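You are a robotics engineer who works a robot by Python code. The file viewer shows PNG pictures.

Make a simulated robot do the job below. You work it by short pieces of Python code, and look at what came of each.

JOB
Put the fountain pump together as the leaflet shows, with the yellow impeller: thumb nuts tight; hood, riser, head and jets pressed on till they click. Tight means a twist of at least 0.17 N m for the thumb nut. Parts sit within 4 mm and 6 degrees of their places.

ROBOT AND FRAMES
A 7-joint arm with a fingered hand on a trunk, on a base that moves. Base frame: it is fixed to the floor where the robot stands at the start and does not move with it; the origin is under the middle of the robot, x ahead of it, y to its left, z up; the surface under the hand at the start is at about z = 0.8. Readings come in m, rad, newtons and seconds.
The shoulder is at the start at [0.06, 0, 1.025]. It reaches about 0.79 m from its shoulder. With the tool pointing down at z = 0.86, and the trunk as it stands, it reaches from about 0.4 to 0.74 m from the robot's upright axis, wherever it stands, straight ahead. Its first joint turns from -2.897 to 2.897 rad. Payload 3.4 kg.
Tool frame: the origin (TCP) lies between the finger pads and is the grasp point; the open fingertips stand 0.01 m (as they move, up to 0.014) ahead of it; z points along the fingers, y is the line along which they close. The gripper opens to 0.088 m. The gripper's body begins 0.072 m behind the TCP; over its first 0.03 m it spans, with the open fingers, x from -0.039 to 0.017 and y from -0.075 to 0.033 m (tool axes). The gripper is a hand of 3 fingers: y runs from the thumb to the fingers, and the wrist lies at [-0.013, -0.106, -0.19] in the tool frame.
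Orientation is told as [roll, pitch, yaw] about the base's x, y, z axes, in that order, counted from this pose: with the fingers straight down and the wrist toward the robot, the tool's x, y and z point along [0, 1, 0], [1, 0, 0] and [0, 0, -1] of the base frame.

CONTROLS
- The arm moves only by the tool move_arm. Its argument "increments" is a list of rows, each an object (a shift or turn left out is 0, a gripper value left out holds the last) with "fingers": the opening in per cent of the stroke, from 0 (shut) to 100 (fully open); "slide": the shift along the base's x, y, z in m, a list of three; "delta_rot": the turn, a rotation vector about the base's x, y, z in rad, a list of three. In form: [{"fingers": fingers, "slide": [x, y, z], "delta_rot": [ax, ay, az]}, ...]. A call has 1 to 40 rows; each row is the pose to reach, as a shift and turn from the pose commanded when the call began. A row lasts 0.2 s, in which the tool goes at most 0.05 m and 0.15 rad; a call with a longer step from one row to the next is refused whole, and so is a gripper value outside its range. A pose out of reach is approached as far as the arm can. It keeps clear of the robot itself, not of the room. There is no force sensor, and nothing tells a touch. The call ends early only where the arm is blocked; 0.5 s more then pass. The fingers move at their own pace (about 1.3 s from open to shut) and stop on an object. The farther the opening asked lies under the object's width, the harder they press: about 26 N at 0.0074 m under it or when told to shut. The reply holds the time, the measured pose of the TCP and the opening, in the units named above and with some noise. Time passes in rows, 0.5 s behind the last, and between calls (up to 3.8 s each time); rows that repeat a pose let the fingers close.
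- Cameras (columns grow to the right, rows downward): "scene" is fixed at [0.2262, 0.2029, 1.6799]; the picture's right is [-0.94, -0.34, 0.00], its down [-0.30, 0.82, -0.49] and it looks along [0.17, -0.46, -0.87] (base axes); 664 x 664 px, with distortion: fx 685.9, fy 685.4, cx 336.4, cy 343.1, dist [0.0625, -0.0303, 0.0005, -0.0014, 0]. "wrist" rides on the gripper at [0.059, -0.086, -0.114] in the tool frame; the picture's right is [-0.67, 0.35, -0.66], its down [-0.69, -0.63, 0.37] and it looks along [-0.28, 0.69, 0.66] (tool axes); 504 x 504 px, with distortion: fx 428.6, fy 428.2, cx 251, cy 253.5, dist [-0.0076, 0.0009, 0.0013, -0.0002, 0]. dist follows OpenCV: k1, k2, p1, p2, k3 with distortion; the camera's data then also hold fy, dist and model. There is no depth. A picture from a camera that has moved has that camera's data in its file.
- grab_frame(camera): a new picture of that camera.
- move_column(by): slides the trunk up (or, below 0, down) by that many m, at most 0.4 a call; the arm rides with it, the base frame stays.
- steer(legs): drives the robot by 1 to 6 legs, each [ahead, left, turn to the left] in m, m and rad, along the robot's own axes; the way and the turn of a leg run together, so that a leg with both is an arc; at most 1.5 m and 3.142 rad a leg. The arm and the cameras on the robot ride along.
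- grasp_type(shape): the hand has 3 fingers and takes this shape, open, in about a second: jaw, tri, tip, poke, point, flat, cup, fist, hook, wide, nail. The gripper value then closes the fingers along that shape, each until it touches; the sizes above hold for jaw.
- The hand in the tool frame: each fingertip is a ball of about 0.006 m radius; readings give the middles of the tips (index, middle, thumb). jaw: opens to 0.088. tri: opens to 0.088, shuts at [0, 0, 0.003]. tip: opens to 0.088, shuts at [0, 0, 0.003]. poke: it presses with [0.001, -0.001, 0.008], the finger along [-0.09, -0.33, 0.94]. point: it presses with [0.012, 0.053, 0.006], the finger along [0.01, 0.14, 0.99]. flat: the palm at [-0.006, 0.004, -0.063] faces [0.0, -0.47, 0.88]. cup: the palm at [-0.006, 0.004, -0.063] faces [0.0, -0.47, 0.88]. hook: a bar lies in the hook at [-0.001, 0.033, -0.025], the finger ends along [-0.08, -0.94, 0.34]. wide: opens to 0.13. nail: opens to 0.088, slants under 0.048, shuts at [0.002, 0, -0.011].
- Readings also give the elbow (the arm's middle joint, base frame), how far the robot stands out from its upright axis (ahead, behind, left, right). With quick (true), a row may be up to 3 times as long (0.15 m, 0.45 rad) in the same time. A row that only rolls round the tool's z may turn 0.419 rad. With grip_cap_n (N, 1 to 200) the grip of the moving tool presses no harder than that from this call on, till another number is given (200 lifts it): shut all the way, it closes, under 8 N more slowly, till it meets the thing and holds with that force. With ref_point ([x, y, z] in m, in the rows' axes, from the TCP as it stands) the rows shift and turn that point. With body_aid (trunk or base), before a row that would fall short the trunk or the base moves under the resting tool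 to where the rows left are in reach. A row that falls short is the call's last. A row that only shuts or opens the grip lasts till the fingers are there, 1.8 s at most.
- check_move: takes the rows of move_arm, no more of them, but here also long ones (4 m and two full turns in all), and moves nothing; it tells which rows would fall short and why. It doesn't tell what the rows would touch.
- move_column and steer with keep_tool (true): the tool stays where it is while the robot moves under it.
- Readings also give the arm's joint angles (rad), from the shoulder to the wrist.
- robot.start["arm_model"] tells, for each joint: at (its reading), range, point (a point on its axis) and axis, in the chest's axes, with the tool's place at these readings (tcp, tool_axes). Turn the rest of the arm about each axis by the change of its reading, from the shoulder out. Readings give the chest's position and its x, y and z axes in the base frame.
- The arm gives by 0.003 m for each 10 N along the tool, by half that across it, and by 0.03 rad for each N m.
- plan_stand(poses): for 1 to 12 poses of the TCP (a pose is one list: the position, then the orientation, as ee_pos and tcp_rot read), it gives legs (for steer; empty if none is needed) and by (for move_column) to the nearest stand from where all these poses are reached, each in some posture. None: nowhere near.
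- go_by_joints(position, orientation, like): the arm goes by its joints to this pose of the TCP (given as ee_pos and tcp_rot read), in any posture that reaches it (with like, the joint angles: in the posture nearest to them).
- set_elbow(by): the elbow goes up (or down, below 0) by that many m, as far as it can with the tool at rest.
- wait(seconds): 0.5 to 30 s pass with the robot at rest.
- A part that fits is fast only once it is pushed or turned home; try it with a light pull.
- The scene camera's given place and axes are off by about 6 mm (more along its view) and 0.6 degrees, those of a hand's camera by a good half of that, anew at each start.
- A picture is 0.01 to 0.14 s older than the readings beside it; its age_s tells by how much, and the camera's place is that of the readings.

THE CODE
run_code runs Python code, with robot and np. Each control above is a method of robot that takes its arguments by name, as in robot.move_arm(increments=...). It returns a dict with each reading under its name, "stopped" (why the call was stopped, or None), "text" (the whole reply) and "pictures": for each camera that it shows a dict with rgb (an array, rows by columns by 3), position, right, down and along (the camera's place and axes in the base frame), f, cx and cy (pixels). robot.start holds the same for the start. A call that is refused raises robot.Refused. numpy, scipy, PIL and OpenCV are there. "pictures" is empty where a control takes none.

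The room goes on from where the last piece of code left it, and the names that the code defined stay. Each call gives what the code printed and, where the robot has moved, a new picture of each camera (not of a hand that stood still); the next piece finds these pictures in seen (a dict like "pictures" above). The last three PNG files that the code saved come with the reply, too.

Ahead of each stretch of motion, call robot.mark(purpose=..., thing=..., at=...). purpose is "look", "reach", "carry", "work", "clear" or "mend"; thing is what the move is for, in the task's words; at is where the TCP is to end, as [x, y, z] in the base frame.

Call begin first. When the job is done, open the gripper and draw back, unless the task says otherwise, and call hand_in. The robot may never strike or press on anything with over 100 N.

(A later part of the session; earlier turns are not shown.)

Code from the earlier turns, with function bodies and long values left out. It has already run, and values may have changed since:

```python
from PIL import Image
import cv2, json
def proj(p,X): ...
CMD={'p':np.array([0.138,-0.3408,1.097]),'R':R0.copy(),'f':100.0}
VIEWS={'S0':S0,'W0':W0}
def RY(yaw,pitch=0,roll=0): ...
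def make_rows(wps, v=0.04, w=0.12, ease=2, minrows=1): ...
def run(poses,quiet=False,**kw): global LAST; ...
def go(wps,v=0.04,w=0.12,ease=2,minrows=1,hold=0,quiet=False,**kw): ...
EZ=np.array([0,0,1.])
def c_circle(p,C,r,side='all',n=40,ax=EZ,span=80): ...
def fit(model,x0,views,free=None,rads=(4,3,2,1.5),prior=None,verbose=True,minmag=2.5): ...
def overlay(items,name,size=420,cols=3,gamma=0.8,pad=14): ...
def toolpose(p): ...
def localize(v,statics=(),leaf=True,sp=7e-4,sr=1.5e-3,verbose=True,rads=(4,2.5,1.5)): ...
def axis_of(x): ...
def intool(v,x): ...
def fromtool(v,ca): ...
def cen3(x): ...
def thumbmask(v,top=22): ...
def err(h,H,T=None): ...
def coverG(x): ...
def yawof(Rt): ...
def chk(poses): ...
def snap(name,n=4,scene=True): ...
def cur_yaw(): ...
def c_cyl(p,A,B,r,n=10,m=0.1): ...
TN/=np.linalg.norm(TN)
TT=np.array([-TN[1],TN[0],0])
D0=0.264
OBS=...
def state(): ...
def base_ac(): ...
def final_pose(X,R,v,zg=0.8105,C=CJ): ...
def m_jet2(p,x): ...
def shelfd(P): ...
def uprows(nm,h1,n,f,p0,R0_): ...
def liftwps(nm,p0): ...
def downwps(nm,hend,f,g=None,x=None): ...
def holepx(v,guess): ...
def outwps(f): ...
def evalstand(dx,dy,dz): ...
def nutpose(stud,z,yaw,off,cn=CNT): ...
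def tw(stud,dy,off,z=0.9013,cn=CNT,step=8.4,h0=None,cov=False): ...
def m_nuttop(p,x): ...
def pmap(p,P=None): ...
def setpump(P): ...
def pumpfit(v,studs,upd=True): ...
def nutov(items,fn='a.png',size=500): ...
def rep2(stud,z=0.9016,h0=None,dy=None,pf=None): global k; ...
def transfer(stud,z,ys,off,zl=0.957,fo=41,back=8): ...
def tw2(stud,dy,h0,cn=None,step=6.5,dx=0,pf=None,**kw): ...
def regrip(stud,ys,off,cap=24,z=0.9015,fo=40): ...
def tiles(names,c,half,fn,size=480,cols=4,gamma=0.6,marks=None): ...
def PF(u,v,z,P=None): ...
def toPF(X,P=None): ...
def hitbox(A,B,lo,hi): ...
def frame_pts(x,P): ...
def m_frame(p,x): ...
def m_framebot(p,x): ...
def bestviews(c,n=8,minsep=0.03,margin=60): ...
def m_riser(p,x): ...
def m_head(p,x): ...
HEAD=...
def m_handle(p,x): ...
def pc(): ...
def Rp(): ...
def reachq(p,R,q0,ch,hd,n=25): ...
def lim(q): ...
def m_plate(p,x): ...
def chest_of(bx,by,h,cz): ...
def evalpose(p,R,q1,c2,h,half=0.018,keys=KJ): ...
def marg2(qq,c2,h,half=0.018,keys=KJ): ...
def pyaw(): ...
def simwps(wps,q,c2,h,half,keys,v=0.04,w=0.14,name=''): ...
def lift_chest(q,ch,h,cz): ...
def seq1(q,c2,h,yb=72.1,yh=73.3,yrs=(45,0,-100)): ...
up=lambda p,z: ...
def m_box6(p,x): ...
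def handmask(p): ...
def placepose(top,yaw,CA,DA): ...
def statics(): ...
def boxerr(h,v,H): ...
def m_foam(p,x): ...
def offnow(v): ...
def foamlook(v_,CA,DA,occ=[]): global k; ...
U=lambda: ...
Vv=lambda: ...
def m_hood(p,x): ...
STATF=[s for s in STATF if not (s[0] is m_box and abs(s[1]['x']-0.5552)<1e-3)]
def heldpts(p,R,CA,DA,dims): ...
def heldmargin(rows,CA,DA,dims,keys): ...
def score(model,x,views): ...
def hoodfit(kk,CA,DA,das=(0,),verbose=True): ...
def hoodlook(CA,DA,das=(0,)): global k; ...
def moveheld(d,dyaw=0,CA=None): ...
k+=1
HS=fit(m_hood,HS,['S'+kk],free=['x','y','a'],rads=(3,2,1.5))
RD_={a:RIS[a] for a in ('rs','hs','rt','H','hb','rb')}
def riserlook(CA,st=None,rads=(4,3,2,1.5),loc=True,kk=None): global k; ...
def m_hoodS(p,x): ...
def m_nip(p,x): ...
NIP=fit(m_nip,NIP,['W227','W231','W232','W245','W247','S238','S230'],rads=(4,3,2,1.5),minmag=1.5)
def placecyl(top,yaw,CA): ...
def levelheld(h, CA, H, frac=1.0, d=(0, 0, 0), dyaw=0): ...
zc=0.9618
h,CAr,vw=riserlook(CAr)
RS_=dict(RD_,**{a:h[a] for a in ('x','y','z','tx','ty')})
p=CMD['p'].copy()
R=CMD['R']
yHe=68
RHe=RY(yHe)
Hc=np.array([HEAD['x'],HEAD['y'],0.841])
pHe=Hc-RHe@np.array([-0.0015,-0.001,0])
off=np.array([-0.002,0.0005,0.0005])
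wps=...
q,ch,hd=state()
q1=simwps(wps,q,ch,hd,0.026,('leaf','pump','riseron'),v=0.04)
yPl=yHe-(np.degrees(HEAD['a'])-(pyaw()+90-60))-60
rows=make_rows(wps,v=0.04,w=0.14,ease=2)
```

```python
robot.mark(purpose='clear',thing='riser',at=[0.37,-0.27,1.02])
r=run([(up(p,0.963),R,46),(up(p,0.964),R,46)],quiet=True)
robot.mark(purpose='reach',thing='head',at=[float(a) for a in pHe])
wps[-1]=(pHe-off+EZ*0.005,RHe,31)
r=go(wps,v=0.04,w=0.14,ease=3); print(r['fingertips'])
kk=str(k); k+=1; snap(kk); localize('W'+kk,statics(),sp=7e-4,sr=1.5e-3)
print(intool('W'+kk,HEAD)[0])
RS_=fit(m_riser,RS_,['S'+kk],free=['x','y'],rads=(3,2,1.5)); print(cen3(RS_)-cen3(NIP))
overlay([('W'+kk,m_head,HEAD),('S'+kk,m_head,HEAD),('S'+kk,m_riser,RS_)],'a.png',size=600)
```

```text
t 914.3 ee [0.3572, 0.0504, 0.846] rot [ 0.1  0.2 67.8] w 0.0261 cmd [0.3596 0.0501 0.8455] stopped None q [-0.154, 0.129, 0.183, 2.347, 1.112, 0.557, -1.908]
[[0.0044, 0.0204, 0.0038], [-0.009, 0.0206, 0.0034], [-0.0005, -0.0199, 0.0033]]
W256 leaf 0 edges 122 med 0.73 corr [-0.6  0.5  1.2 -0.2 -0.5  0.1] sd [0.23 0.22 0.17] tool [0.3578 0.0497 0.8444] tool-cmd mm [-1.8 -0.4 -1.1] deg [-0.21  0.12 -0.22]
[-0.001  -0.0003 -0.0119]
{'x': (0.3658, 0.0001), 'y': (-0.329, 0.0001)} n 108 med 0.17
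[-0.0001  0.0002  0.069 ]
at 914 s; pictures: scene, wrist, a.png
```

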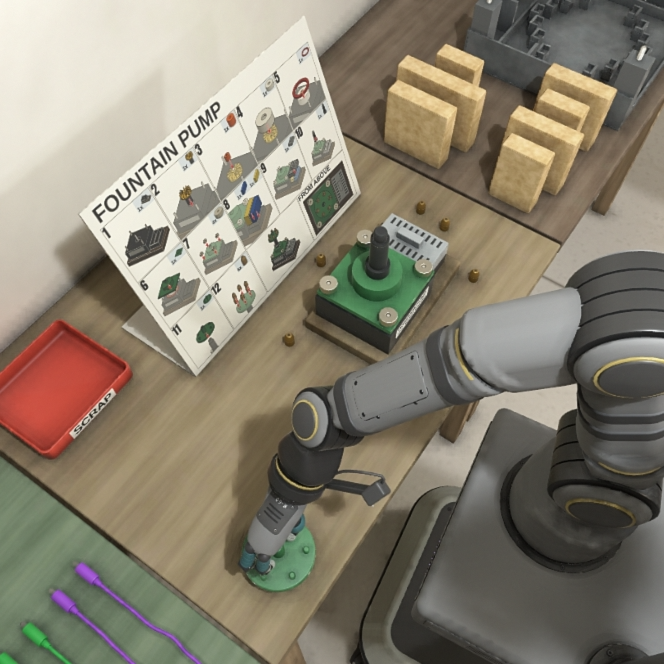

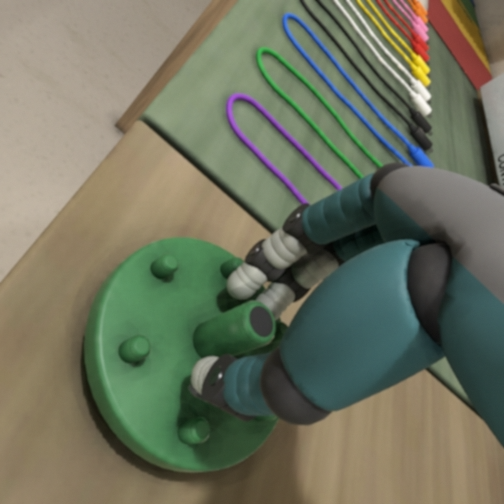

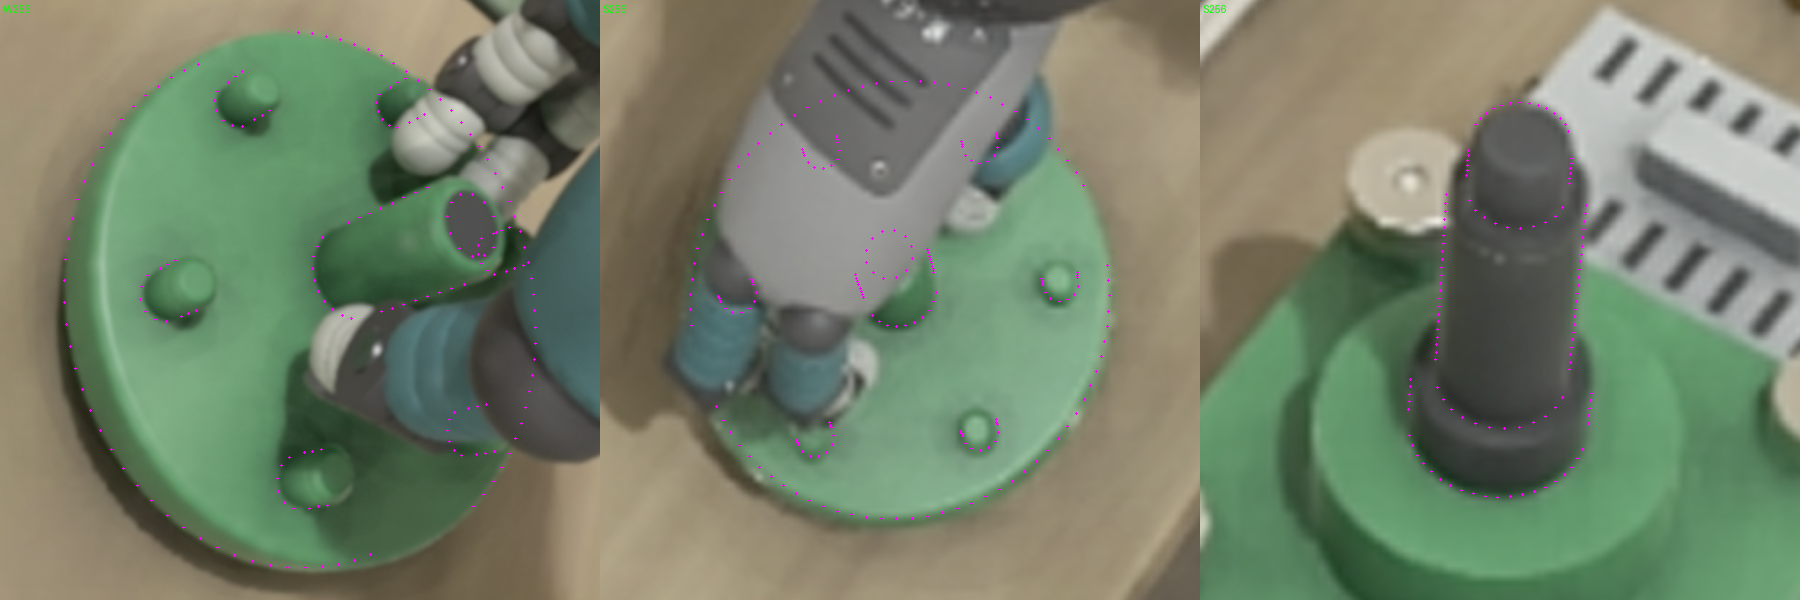

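```python
R=CMD['R']; pg=CMD['p']+R@np.array([0.0002,0.0,0.003])
r=run([(pg,R,22),(pg,R,0),(pg,R,0),(pg,R,0)],grip_cap_n=10); print(r['fingertips'])
robot.mark(purpose='carry',thing='head',at=[float(a) for a in PF(0,0,1.025)])
r=go([(up(pg,0.875)+np.array([0.001,-0.005,0]),RY(yHe-1.5))],v=0.016,ease=1); print(r['fingertips'])
STATF=[s for s in STATF if s[0] is not m_head]
def m_head2(p,x):
    c=cen3(x); a=axis_of(x); d=lambda h:c-a*h; G,_=coverG(x)
    L=[c_circle(p,c,x['rbore'],ax=a,n=16),c_cyl(p,d(0.001),d(x['ht']),x['rt'],n=8,m=0.15),c_circle(p,d(x['ht']),x['rt'],'near',ax=a,n=10,span=65),
       c_circle(p,d(x['ht']+0.0005),x['rd']-0.0003,'far',ax=a,n=40,span=80),c_circle(p,d(x['ht']+x['td']),x['rd']-0.0003,'near',ax=a,n=40,span=80)]
    for i in range(6):
        u,v=x['rc']*np.cos(i*np.pi/3),x['rc']*np.sin(i*np.pi/3); A=G(u,v,-x['ht']); B=G(u,v,-x['ht']+x['hp']-0.002); T_=G(u,v,-x['ht']+x['hp'])
        L+=[c_circle(p,A,x['rp'],'near',ax=a,n=8,span=75),c_cyl(p,A,B,x['rp'],n=3,m=0.25),c_circle(p,T_,x['rpt'],'far',ax=a,n=5,span=55)]
    return L
H4=fit(m_head2,dict(HEAD,hp=0.008,rpt=0.0028),['W256','S255','W212','W160'],free=['x','y','z','a','rbore','rt','ht','rd','td','rc','rp','hp','rpt'],rads=(3,2,1.5),minmag=1.5)
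HDm={a:H4[a] for a in ('rbore','rt','ht','rd','td','rc','rp','hp','rpt')}
def headlook(CA,DA,rads=(4,3,2,1.5),das=(0,),extra=[]):
    global k
    kk=str(k); k+=1; snap(kk); v='W'+kk; thumbmask(v,22); p=VIEWS[v]; M0=p['mask'].copy()
    x=dict(HDm,**fromtool(v,CA)); hull=cv2.convexHull(np.clip(proj(p,np.array([cen3(x)-axis_of(x)*hh+rr*np.array([np.cos(t),np.sin(t),0]) for hh,rr in ((0,0.01),(0.025,0.048),(0.043,0.048)) for t in np.linspace(0,6.28,20)])),-2000,2000).astype(np.int32)); cv2.fillConvexPoly(p['mask'],hull,1)
    localize(v,statics()+[(m_hoodS,HS)]+extra,sp=5e-4,sr=1e-3); p['mask']=M0; t,Rt=toolpose(p); best=None; vs=[v,'S'+kk]
    for d in das:
        x=dict(HDm,**fromtool(v,CA)); x['a']=yawof(Rt)+DA+np.radians(d); pr={'z':(x['z'],0.0005),'tx':(x['tx'],0.03),'ty':(x['ty'],0.03)}
        x=fit(m_head2,x,vs,free=['x','y','z','tx','ty','a'],rads=rads,prior=pr,minmag=1.5,verbose=False); s=score(m_head2,x,vs)
        if best is None or s>best[0]: best=(s,x)
    h=best[1]; CA=intool(v,h); DA=h['a']-yawof(Rt); print('score',round(best[0]),'in tool',np.round(1000*CA[0],1),np.round(CA[1],3),'da',round(np.degrees(DA),2),'angle err',round((np.degrees(h['a'])-pyaw()-90+30)%60-30,2),'tips',np.round(1000*np.array(p['rd']['fingertips']),1).tolist())
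    overlay([(v,m_head2,h),('S'+kk,m_head2,h)],'a.png',size=700,gamma=0.7,pad=20); return h,CA,DA,v
CAe=(np.array([-0.001,-0.001,-0.015]),np.array([0,0,-1.])); DAe=H4['a']-np.radians(yHe)
h,CAe,DAe,vw=headlook(CAe,DAe,rads=(8,5,3,2,1.5),das=(0,-6,6,-12,12))
```

```text
t 916.2 ee [0.3575, 0.0516, 0.8436] rot [ 0.1  0.2 67.8] w 0.0098 cmd [0.3594 0.0502 0.8425] stopped None q [-0.154, 0.136, 0.187, 2.349, 1.126, 0.55, -1.923]
[[0.0051, 0.01, 0.0029], [-0.0089, 0.0109, 0.0024], [0.0001, -0.012, 0.0018]]
t 917.5 ee [0.3574, 0.047, 0.8751] rot [ 0.   0.2 66.6] w 0.0094 cmd [0.3604 0.0452 0.875 ] stopped None q [-0.154, 0.028, 0.169, 2.34, 1.0, 0.614, -1.752]
[[0.0051, 0.01, 0.0029], [-0.0103, 0.011, 0.0032], [0.0001, -0.012, 0.0018]]
{'x': (0.3586, 0.0), 'y': (0.0491, 0.0), 'z': (0.8561, 0.0001), 'a': (0.3886, 0.0009), 'rbore': (0.0051, 0.0001), 'rt': (0.0078, 0.0), 'ht': (0.03, 0.0001), 'rd': (0.0442, 0.0), 'td': (0.0106, 0.0001), 'rc': (0.0337, 0.0), 'rp': (0.0037, 0.0), 'hp': (0.0066, 0.0002), 'rpt': (0.002, 0.0001)} n 763 med 0.3
W257 leaf 0 edges 0 med None corr [0. 0. 0. 0. 0. 0.] sd [0.5 0.5 0.5] tool [0.3576 0.0454 0.8755] tool-cmd mm [-2.8  0.2  0.5] deg [-0.23  0.09  0.13]
score 127 in tool [ -1.9   0.3 -14.1] [ 0.009  0.019 -1.   ] da -48.5 angle err 0.66 tips [[5.1, 10.0, 2.9], [-10.3, 11.0, 3.2], [0.1, -12.0, 1.8]]
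at 917 s; pictures: scene, wrist, a.png
```

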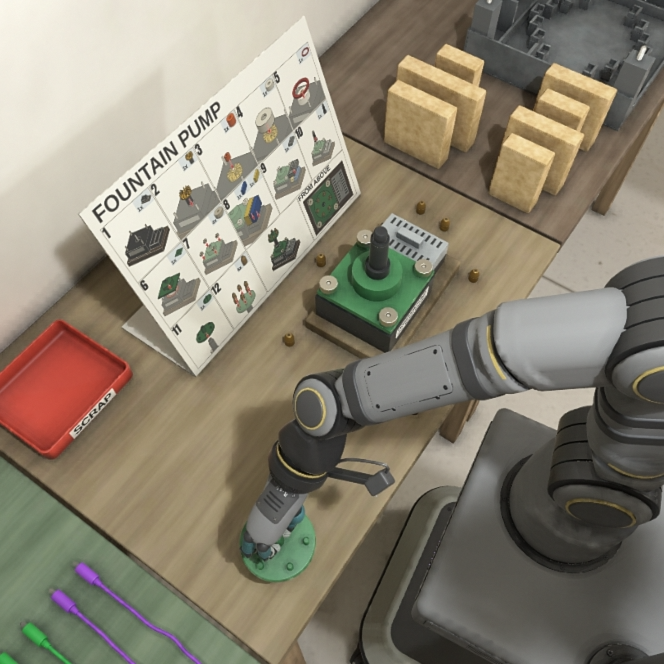

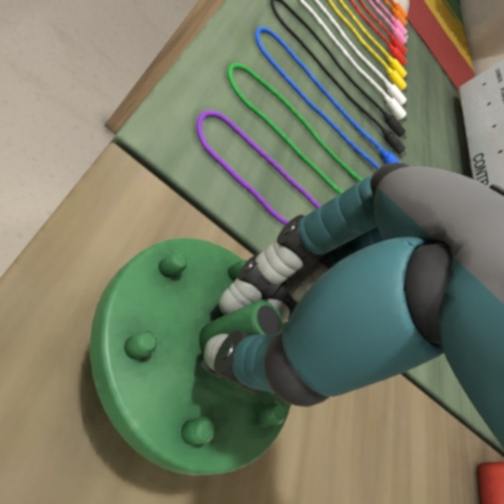

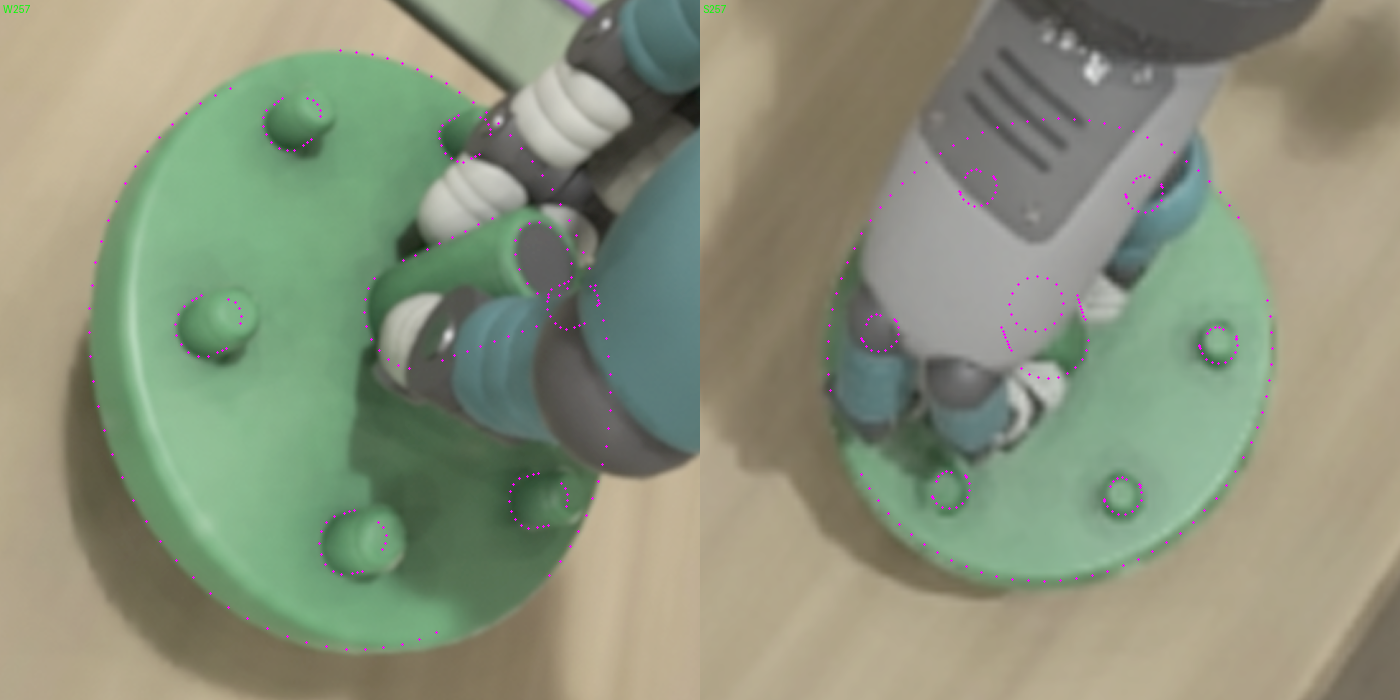

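```python
HDm.update(hp=0.009,rpt=0.0024)
RT_=np.array([0.3660,-0.3293,0.9974])
yPl=cur_yaw()-0.66-60
pt,Rt_=placecyl(RT_+EZ*(0.006+0.056),yPl,CAe); off=np.array([-0.001,0.0012,0.0003]); p=CMD['p']
wps=[(np.array([0.365,0.0,0.925]),RY(61)),(np.array([0.37,-0.11,1.02]),RY(46)),(np.array([0.368,-0.24,1.066]),RY(21)),(pt-off+EZ*0.014,Rt_),(pt-off,Rt_)]
q,ch,hd=state(); simwps(wps,q,ch,hd,0.014,('leaf','pump'),v=0.036)
rows=make_rows(wps,v=0.036,w=0.12,ease=3)
def headpts(a,b): return np.array([a+b@np.array([0,0,z_])+rr*np.array([np.cos(t),np.sin(t),0]) for z_,rr in ((0.027,0.044),(0.027,0.03),(0.042,0.014),(0.042,0)) for t in np.linspace(0,6.28,16)])
mm=[int(1000*min(OBS[k_](headpts(a,b)).min() for k_ in ('pump','riseron','leaf'))) for a,b,c in rows]; print(mm)
if min(mm)>=4:
    r=run(rows)
    h,CAe,DAe,vw=headlook(CAe,DAe,rads=(6,4,3,2,1.5),das=(0,-4,4)); e=err(h,0.056,RT_)
```

```text
14 {'arm': (213, 'pump', 1), 'body': (162, 'pump', 14), 'fing': (106, 'pump', 14)} lim 0.23 q6 0.65 step 0.09 [ 0.39 -0.11 -0.33  1.9   0.59  1.01 -1.17]
[231, 227, 222, 202, 182, 164, 149, 137, 111, 83, 58, 41, 24, 21, 14, 5]
t 921.1 ee [0.3644, -0.3253, 1.046] rot [ 0.6 -0.9  5.9] w 0.0092 cmd [ 0.3667 -0.3284  1.0451] stopped None q [0.363, -0.119, -0.349, 1.902, 0.578, 1.012, -1.159]
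W258 leaf 90 edges 140 med 0.37 corr [ 0.3 -0.1  1.1 -0.8  1.   0.8] sd [0.18 0.19 0.08] tool [ 0.3654 -0.327   1.0453] tool-cmd mm [-1.4  1.5  0.2] deg [0.04 0.27 0.14]
score 162 in tool [ -2.8   0.9 -13.6] [ 0.    0.02 -1.  ] da -47.45 angle err 1.06 tips [[5.0, 9.5, 3.7], [-10.3, 11.0, 3.2], [-1.2, -10.2, 2.3]]
top err mm [ 0.34 -0.5 ] z 1.0588 | bottom err mm [-0.03  0.01] z 1.0028 tilt deg [ 0.4 -0.5]
at 921 s; pictures: scene, wrist, a.png
```

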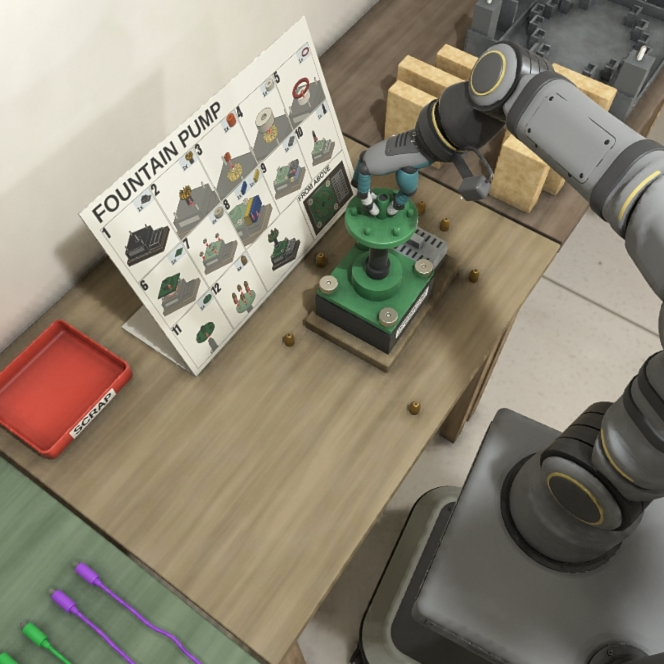

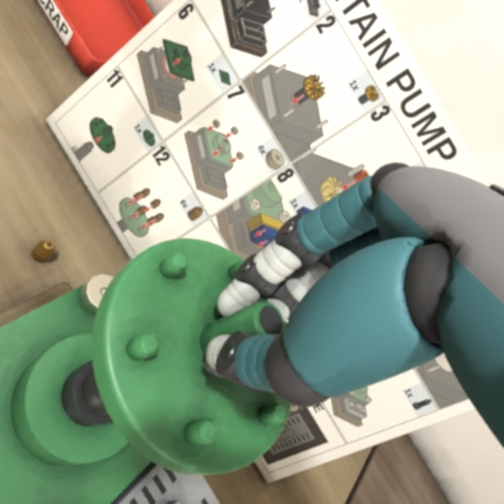

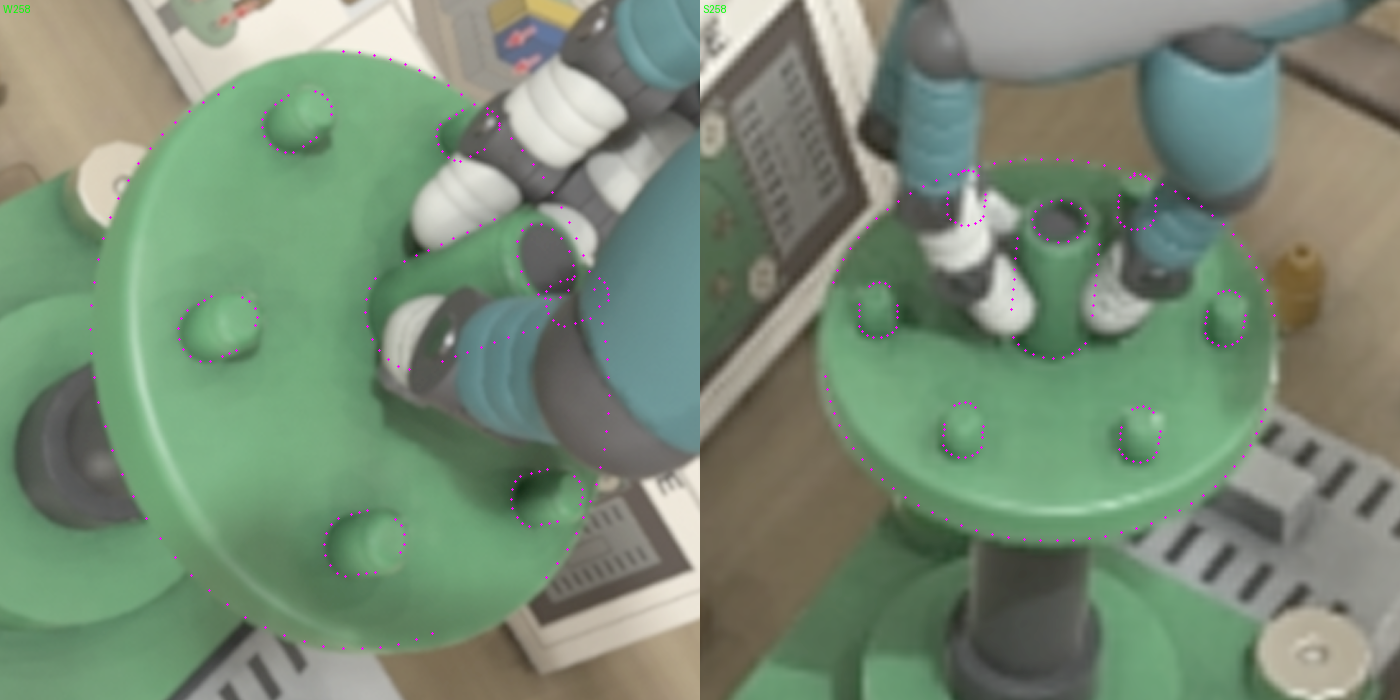

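```python
def rectleaf(v,s0,s1,z0,z1,ppm=8000):
    p=VIEWS[v]; L=np.hypot(1,0.3646); ss=np.arange(s0,s1,-1/ppm); zz=np.arange(z1,z0,-1/ppm/L); Sg,Zg=np.meshgrid(ss,zz)
    X=TN*((0.3179+0.3646*(Zg-0.8)+D0)[...,None])+TT*Sg[...,None]+EZ*Zg[...,None]; uv=proj(p,X.reshape(-1,3)).reshape(*Sg.shape,2).astype(np.float32)
    return Image.fromarray(cv2.remap(p['rgb'],uv[...,0],uv[...,1],cv2.INTER_CUBIC))
ims=[rectleaf(v,-0.295,-0.405,0.802,0.885,ppm=7000) for v in ['W237','W227']]
o=Image.new('RGB',(ims[0].width*2,ims[0].height)); [o.paste(t,(i*t.width,0)) for i,t in enumerate(ims)]; o.save('leaf_top.png')
```

```text
at 921 s; pictures: leaf_top.png
```

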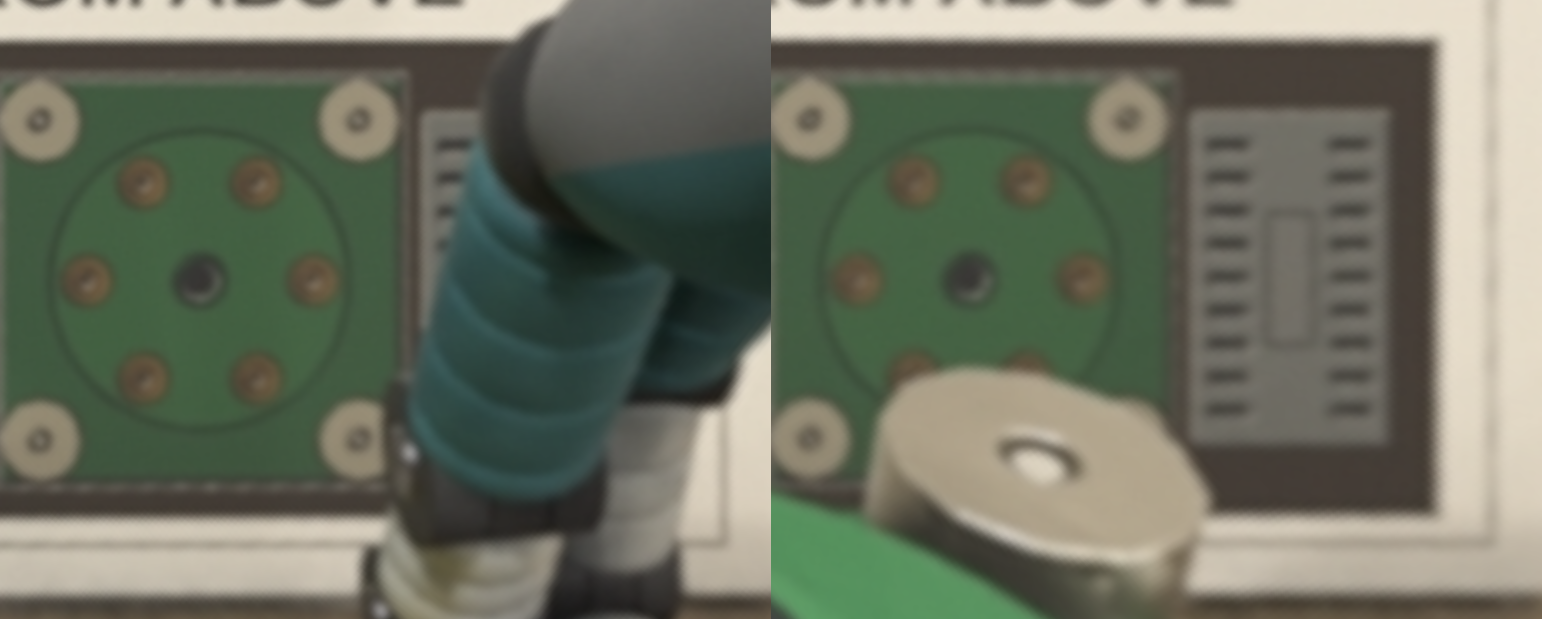

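```python
p,R=levelheld(h,CAe,0.056,0.7,d=(0.0001,0.0003,0),dyaw=-1.0)
r=run([(p-EZ*z_,R,0) for z_ in (0.0015,0.004,0.007,0.010,0.013,0.015)],quiet=True)
h,CAe,DAe,vw=headlook(CAe,DAe); e=err(h,0.056,RT_)
```

```text
W259 leaf 90 edges 139 med 0.39 corr [1.4 0.9 0.3 0.1 0.5 1.7] sd [0.17 0.18 0.08] tool [ 0.3654 -0.3269  1.0341] tool-cmd mm [-1.3  0.9  4.1] deg [-0.05 -0.25  0.17]
score 162 in tool [ -3.3   1.4 -14.4] [-0.03   0.054 -0.998] da -47.28 angle err 0.26 tips [[5.0, 9.5, 3.7], [-10.3, 11.0, 3.2], [-1.2, -10.2, 2.3]]
top err mm [ 0.72 -0.87] z 1.0486 | bottom err mm [-0.93  0.71] z 0.9926 tilt deg [ 1.7 -1.6]
at 923 s; pictures: scene, wrist, a.png
```

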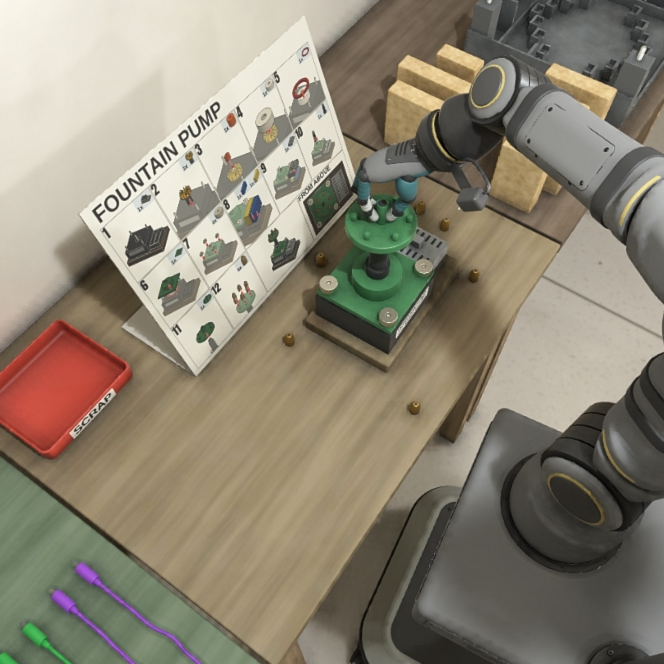

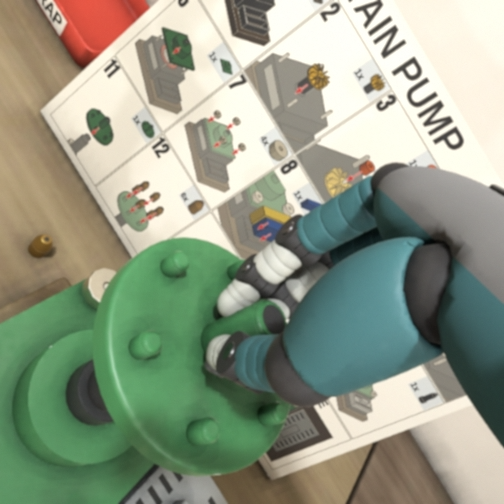

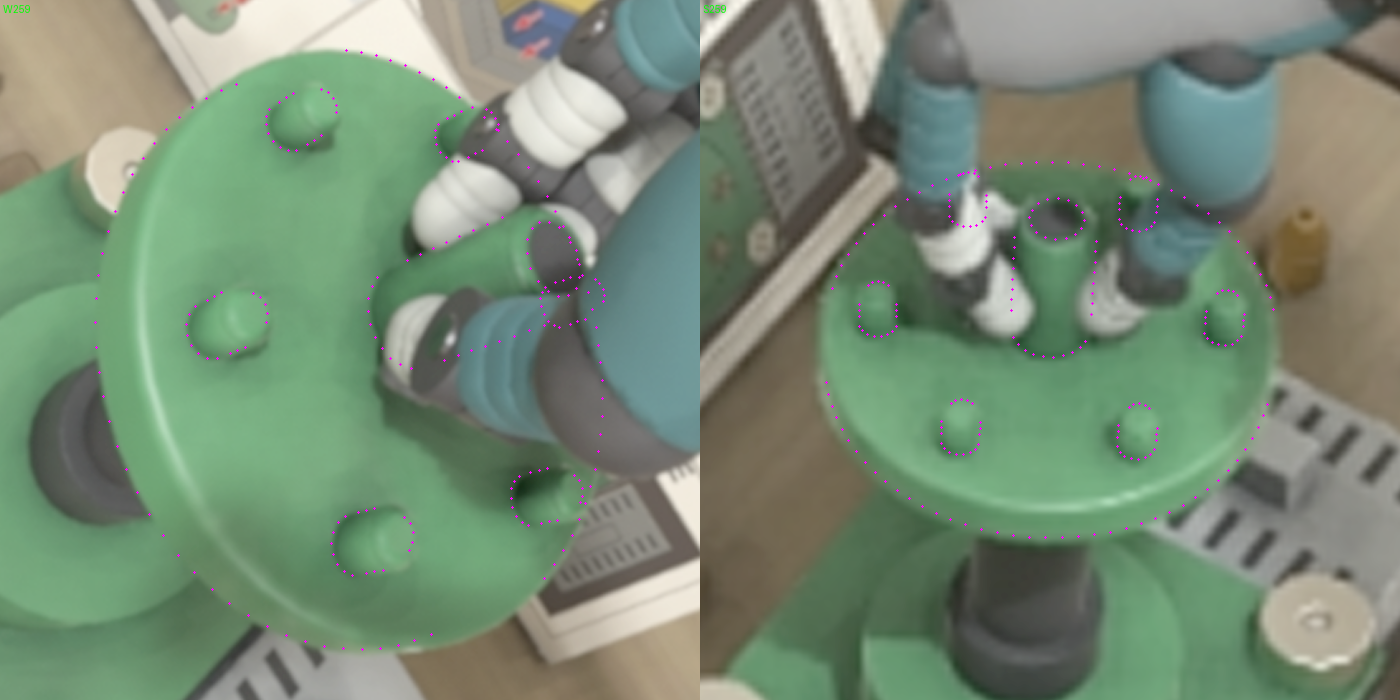

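```python
p=CMD['p'].copy(); R=CMD['R']; d=np.array([-0.0013,0.0012,0])
r=run([(p+EZ*0.003+d*0.4,R,0),(p+EZ*0.005+d,R,0),(p+EZ*0.003+d,R,0),(p+EZ*0.001+d,R,0),(p-EZ*0.001+d,R,0)],quiet=True)
h,CAe,DAe,vw=headlook(CAe,DAe); e=err(h,0.056,RT_)
```

```text
W260 leaf 90 edges 136 med 0.41 corr [ 0.  -0.4  0.7 -0.2  1.2  1.7] sd [0.17 0.18 0.08] tool [ 0.3645 -0.3253  1.0323] tool-cmd mm [-0.9  1.4  3.3] deg [-0.   -0.25  0.19]
score 147 in tool [ -1.8   0.7 -15.1] [ 0.03   0.037 -0.999] da -48.12 angle err -0.55 tips [[5.0, 9.5, 3.7], [-9.2, 10.8, 2.7], [0.2, -9.9, 2.3]]
top err mm [-0.99  2.2 ] z 1.0474 | bottom err mm [-1.38  0.58] z 0.9914 tilt deg [0.4 1.7]
at 924 s; pictures: scene, wrist, a.png
```

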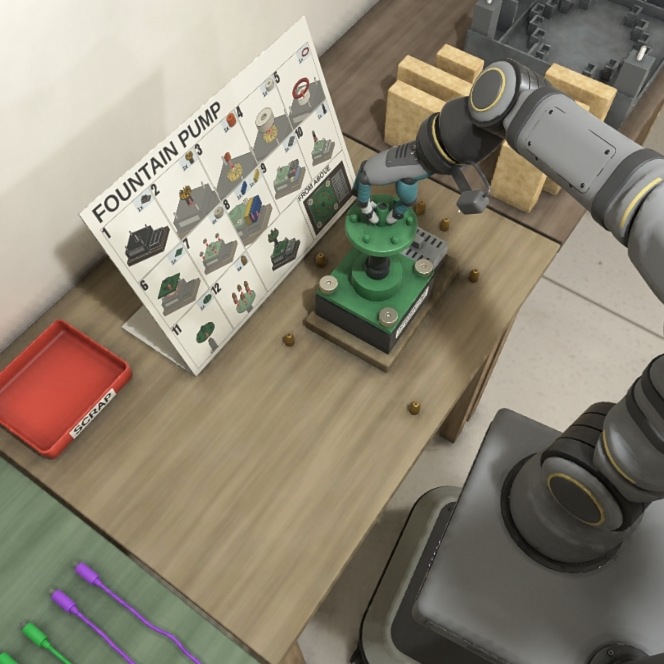

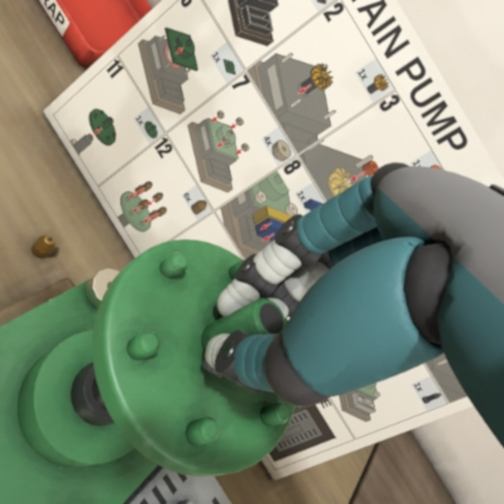

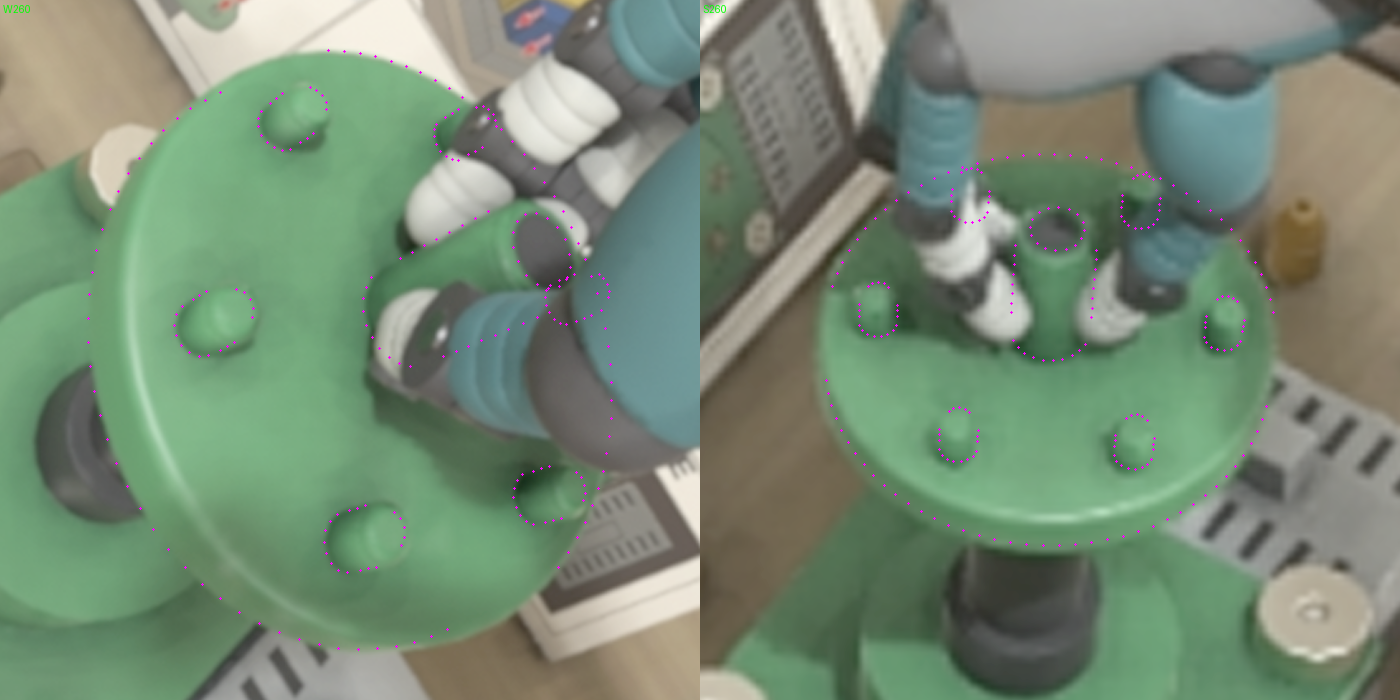

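```python
ims=[rectleaf(v,-0.185,-0.275,0.803,0.895,ppm=9000) for v in ['W206','W209','W210']]
a=np.mean([np.array(t,float) for t in ims],0).astype(np.uint8)
o=Image.new('RGB',(ims[0].width*2,ims[0].height)); o.paste(ims[0],(0,0)); o.paste(Image.fromarray(a),(ims[0].width,0)); o.save('leaf_fin.png'); print(ims[0].size)
ims2=[rectleaf(v,-0.005,-0.18,0.803,0.895,ppm=9000) for v in ['W204']]; ims2[0].save('leaf_11.png')
```

```text
(811, 882)
at 924 s; pictures: leaf_fin.png, leaf_11.png
```

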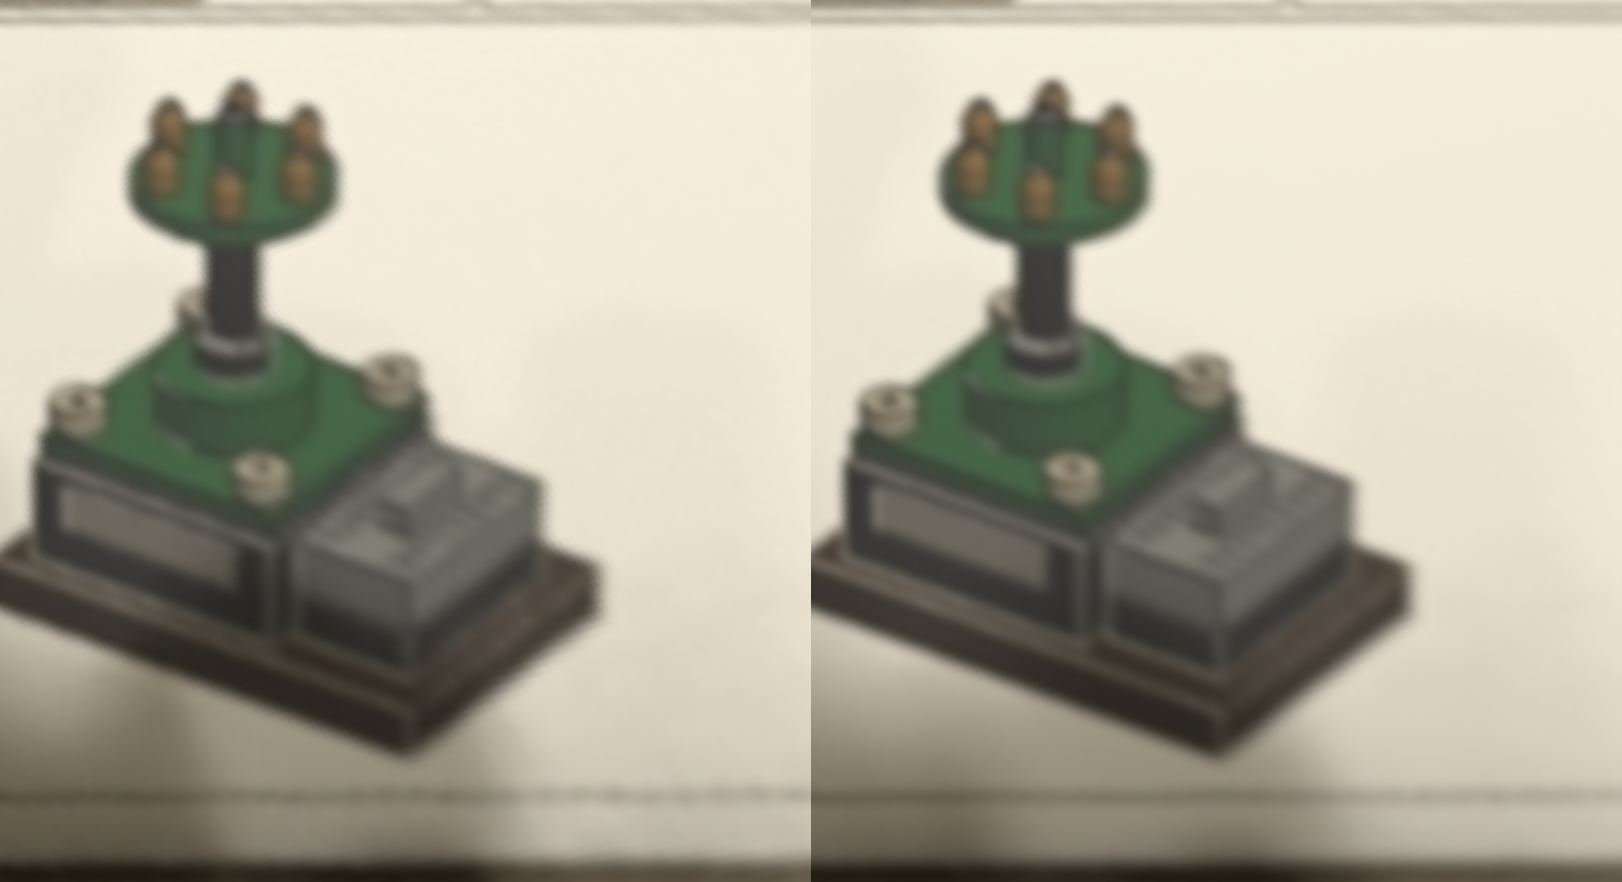

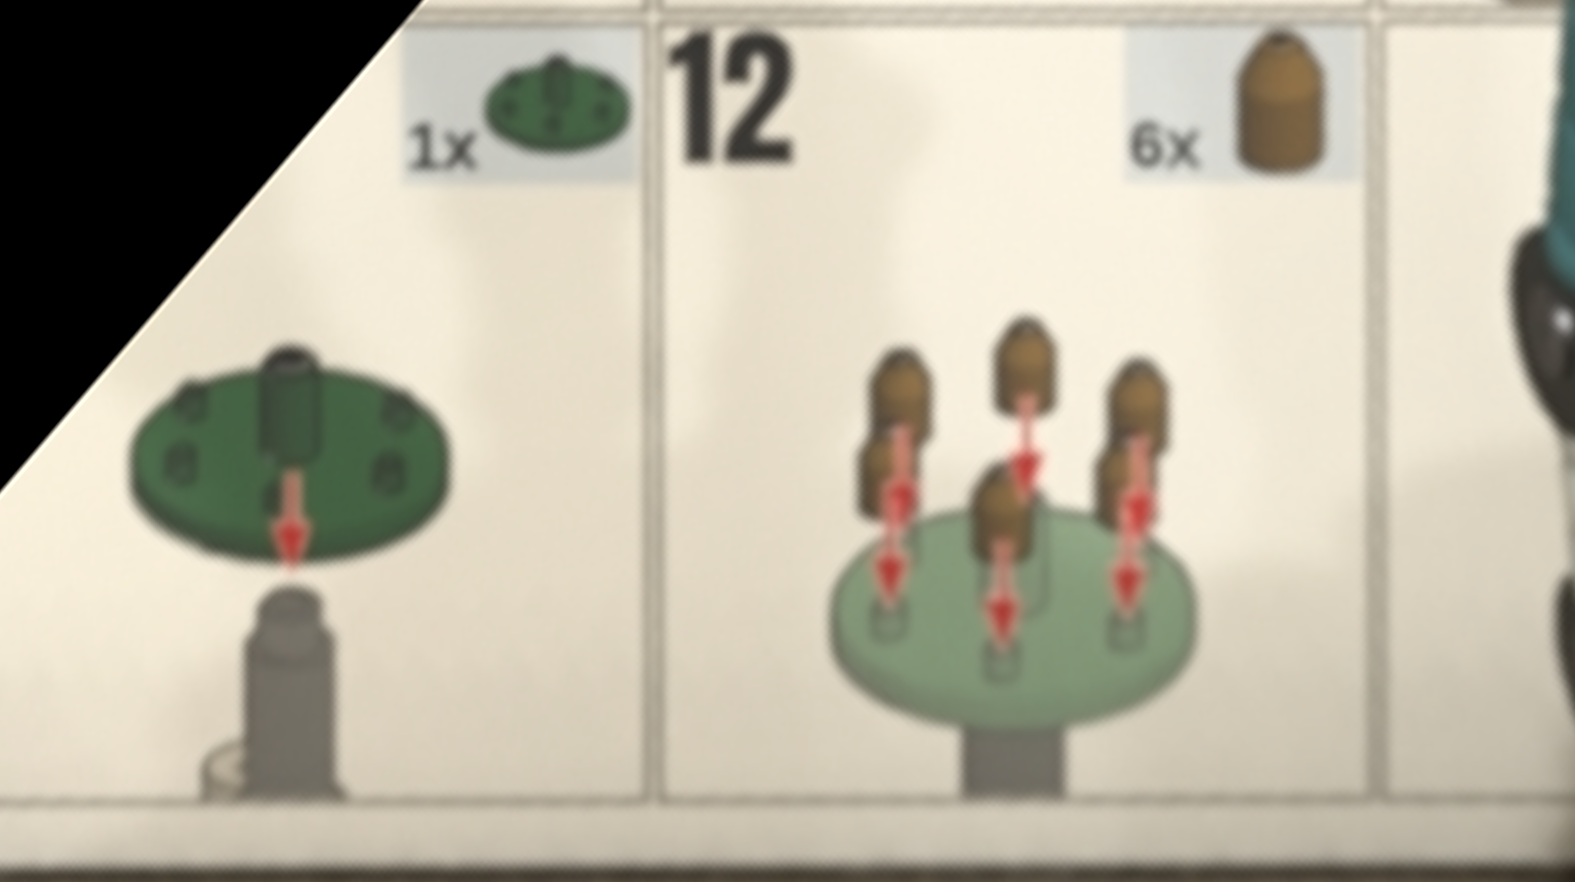

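```python
p=CMD['p'].copy(); R=CMD['R']; d=np.array([-0.0003,-0.0014,0])
r=run([(p+EZ*0.003+d*0.3,R,0),(p+EZ*0.005+d,R,0),(p+EZ*0.004+d,R,0),(p+EZ*0.0025+d,R,0),(p+EZ*0.001+d,R,0)],quiet=True)
h,CAe,DAe,vw=headlook(CAe,DAe); e=err(h,0.056,RT_)
```

```text
W261 leaf 90 edges 134 med 0.41 corr [ 1.   0.8  1.2 -0.2  1.3  1.6] sd [0.17 0.18 0.08] tool [ 0.365  -0.3272  1.0332] tool-cmd mm [-0.   0.8  3.2] deg [ 0.04 -0.13  0.19]
score 153 in tool [ -2.5   0.8 -14. ] [-0.014  0.039 -0.999] da -48.31 angle err -0.74 tips [[5.0, 9.5, 3.7], [-9.2, 10.8, 2.7], [0.2, -9.9, 2.3]]
top err mm [-0.28 -0.36] z 1.0472 | bottom err mm [-1.14  0.5 ] z 0.9913 tilt deg [ 0.9 -0.9]
at 925 s; pictures: scene, wrist, a.png
```

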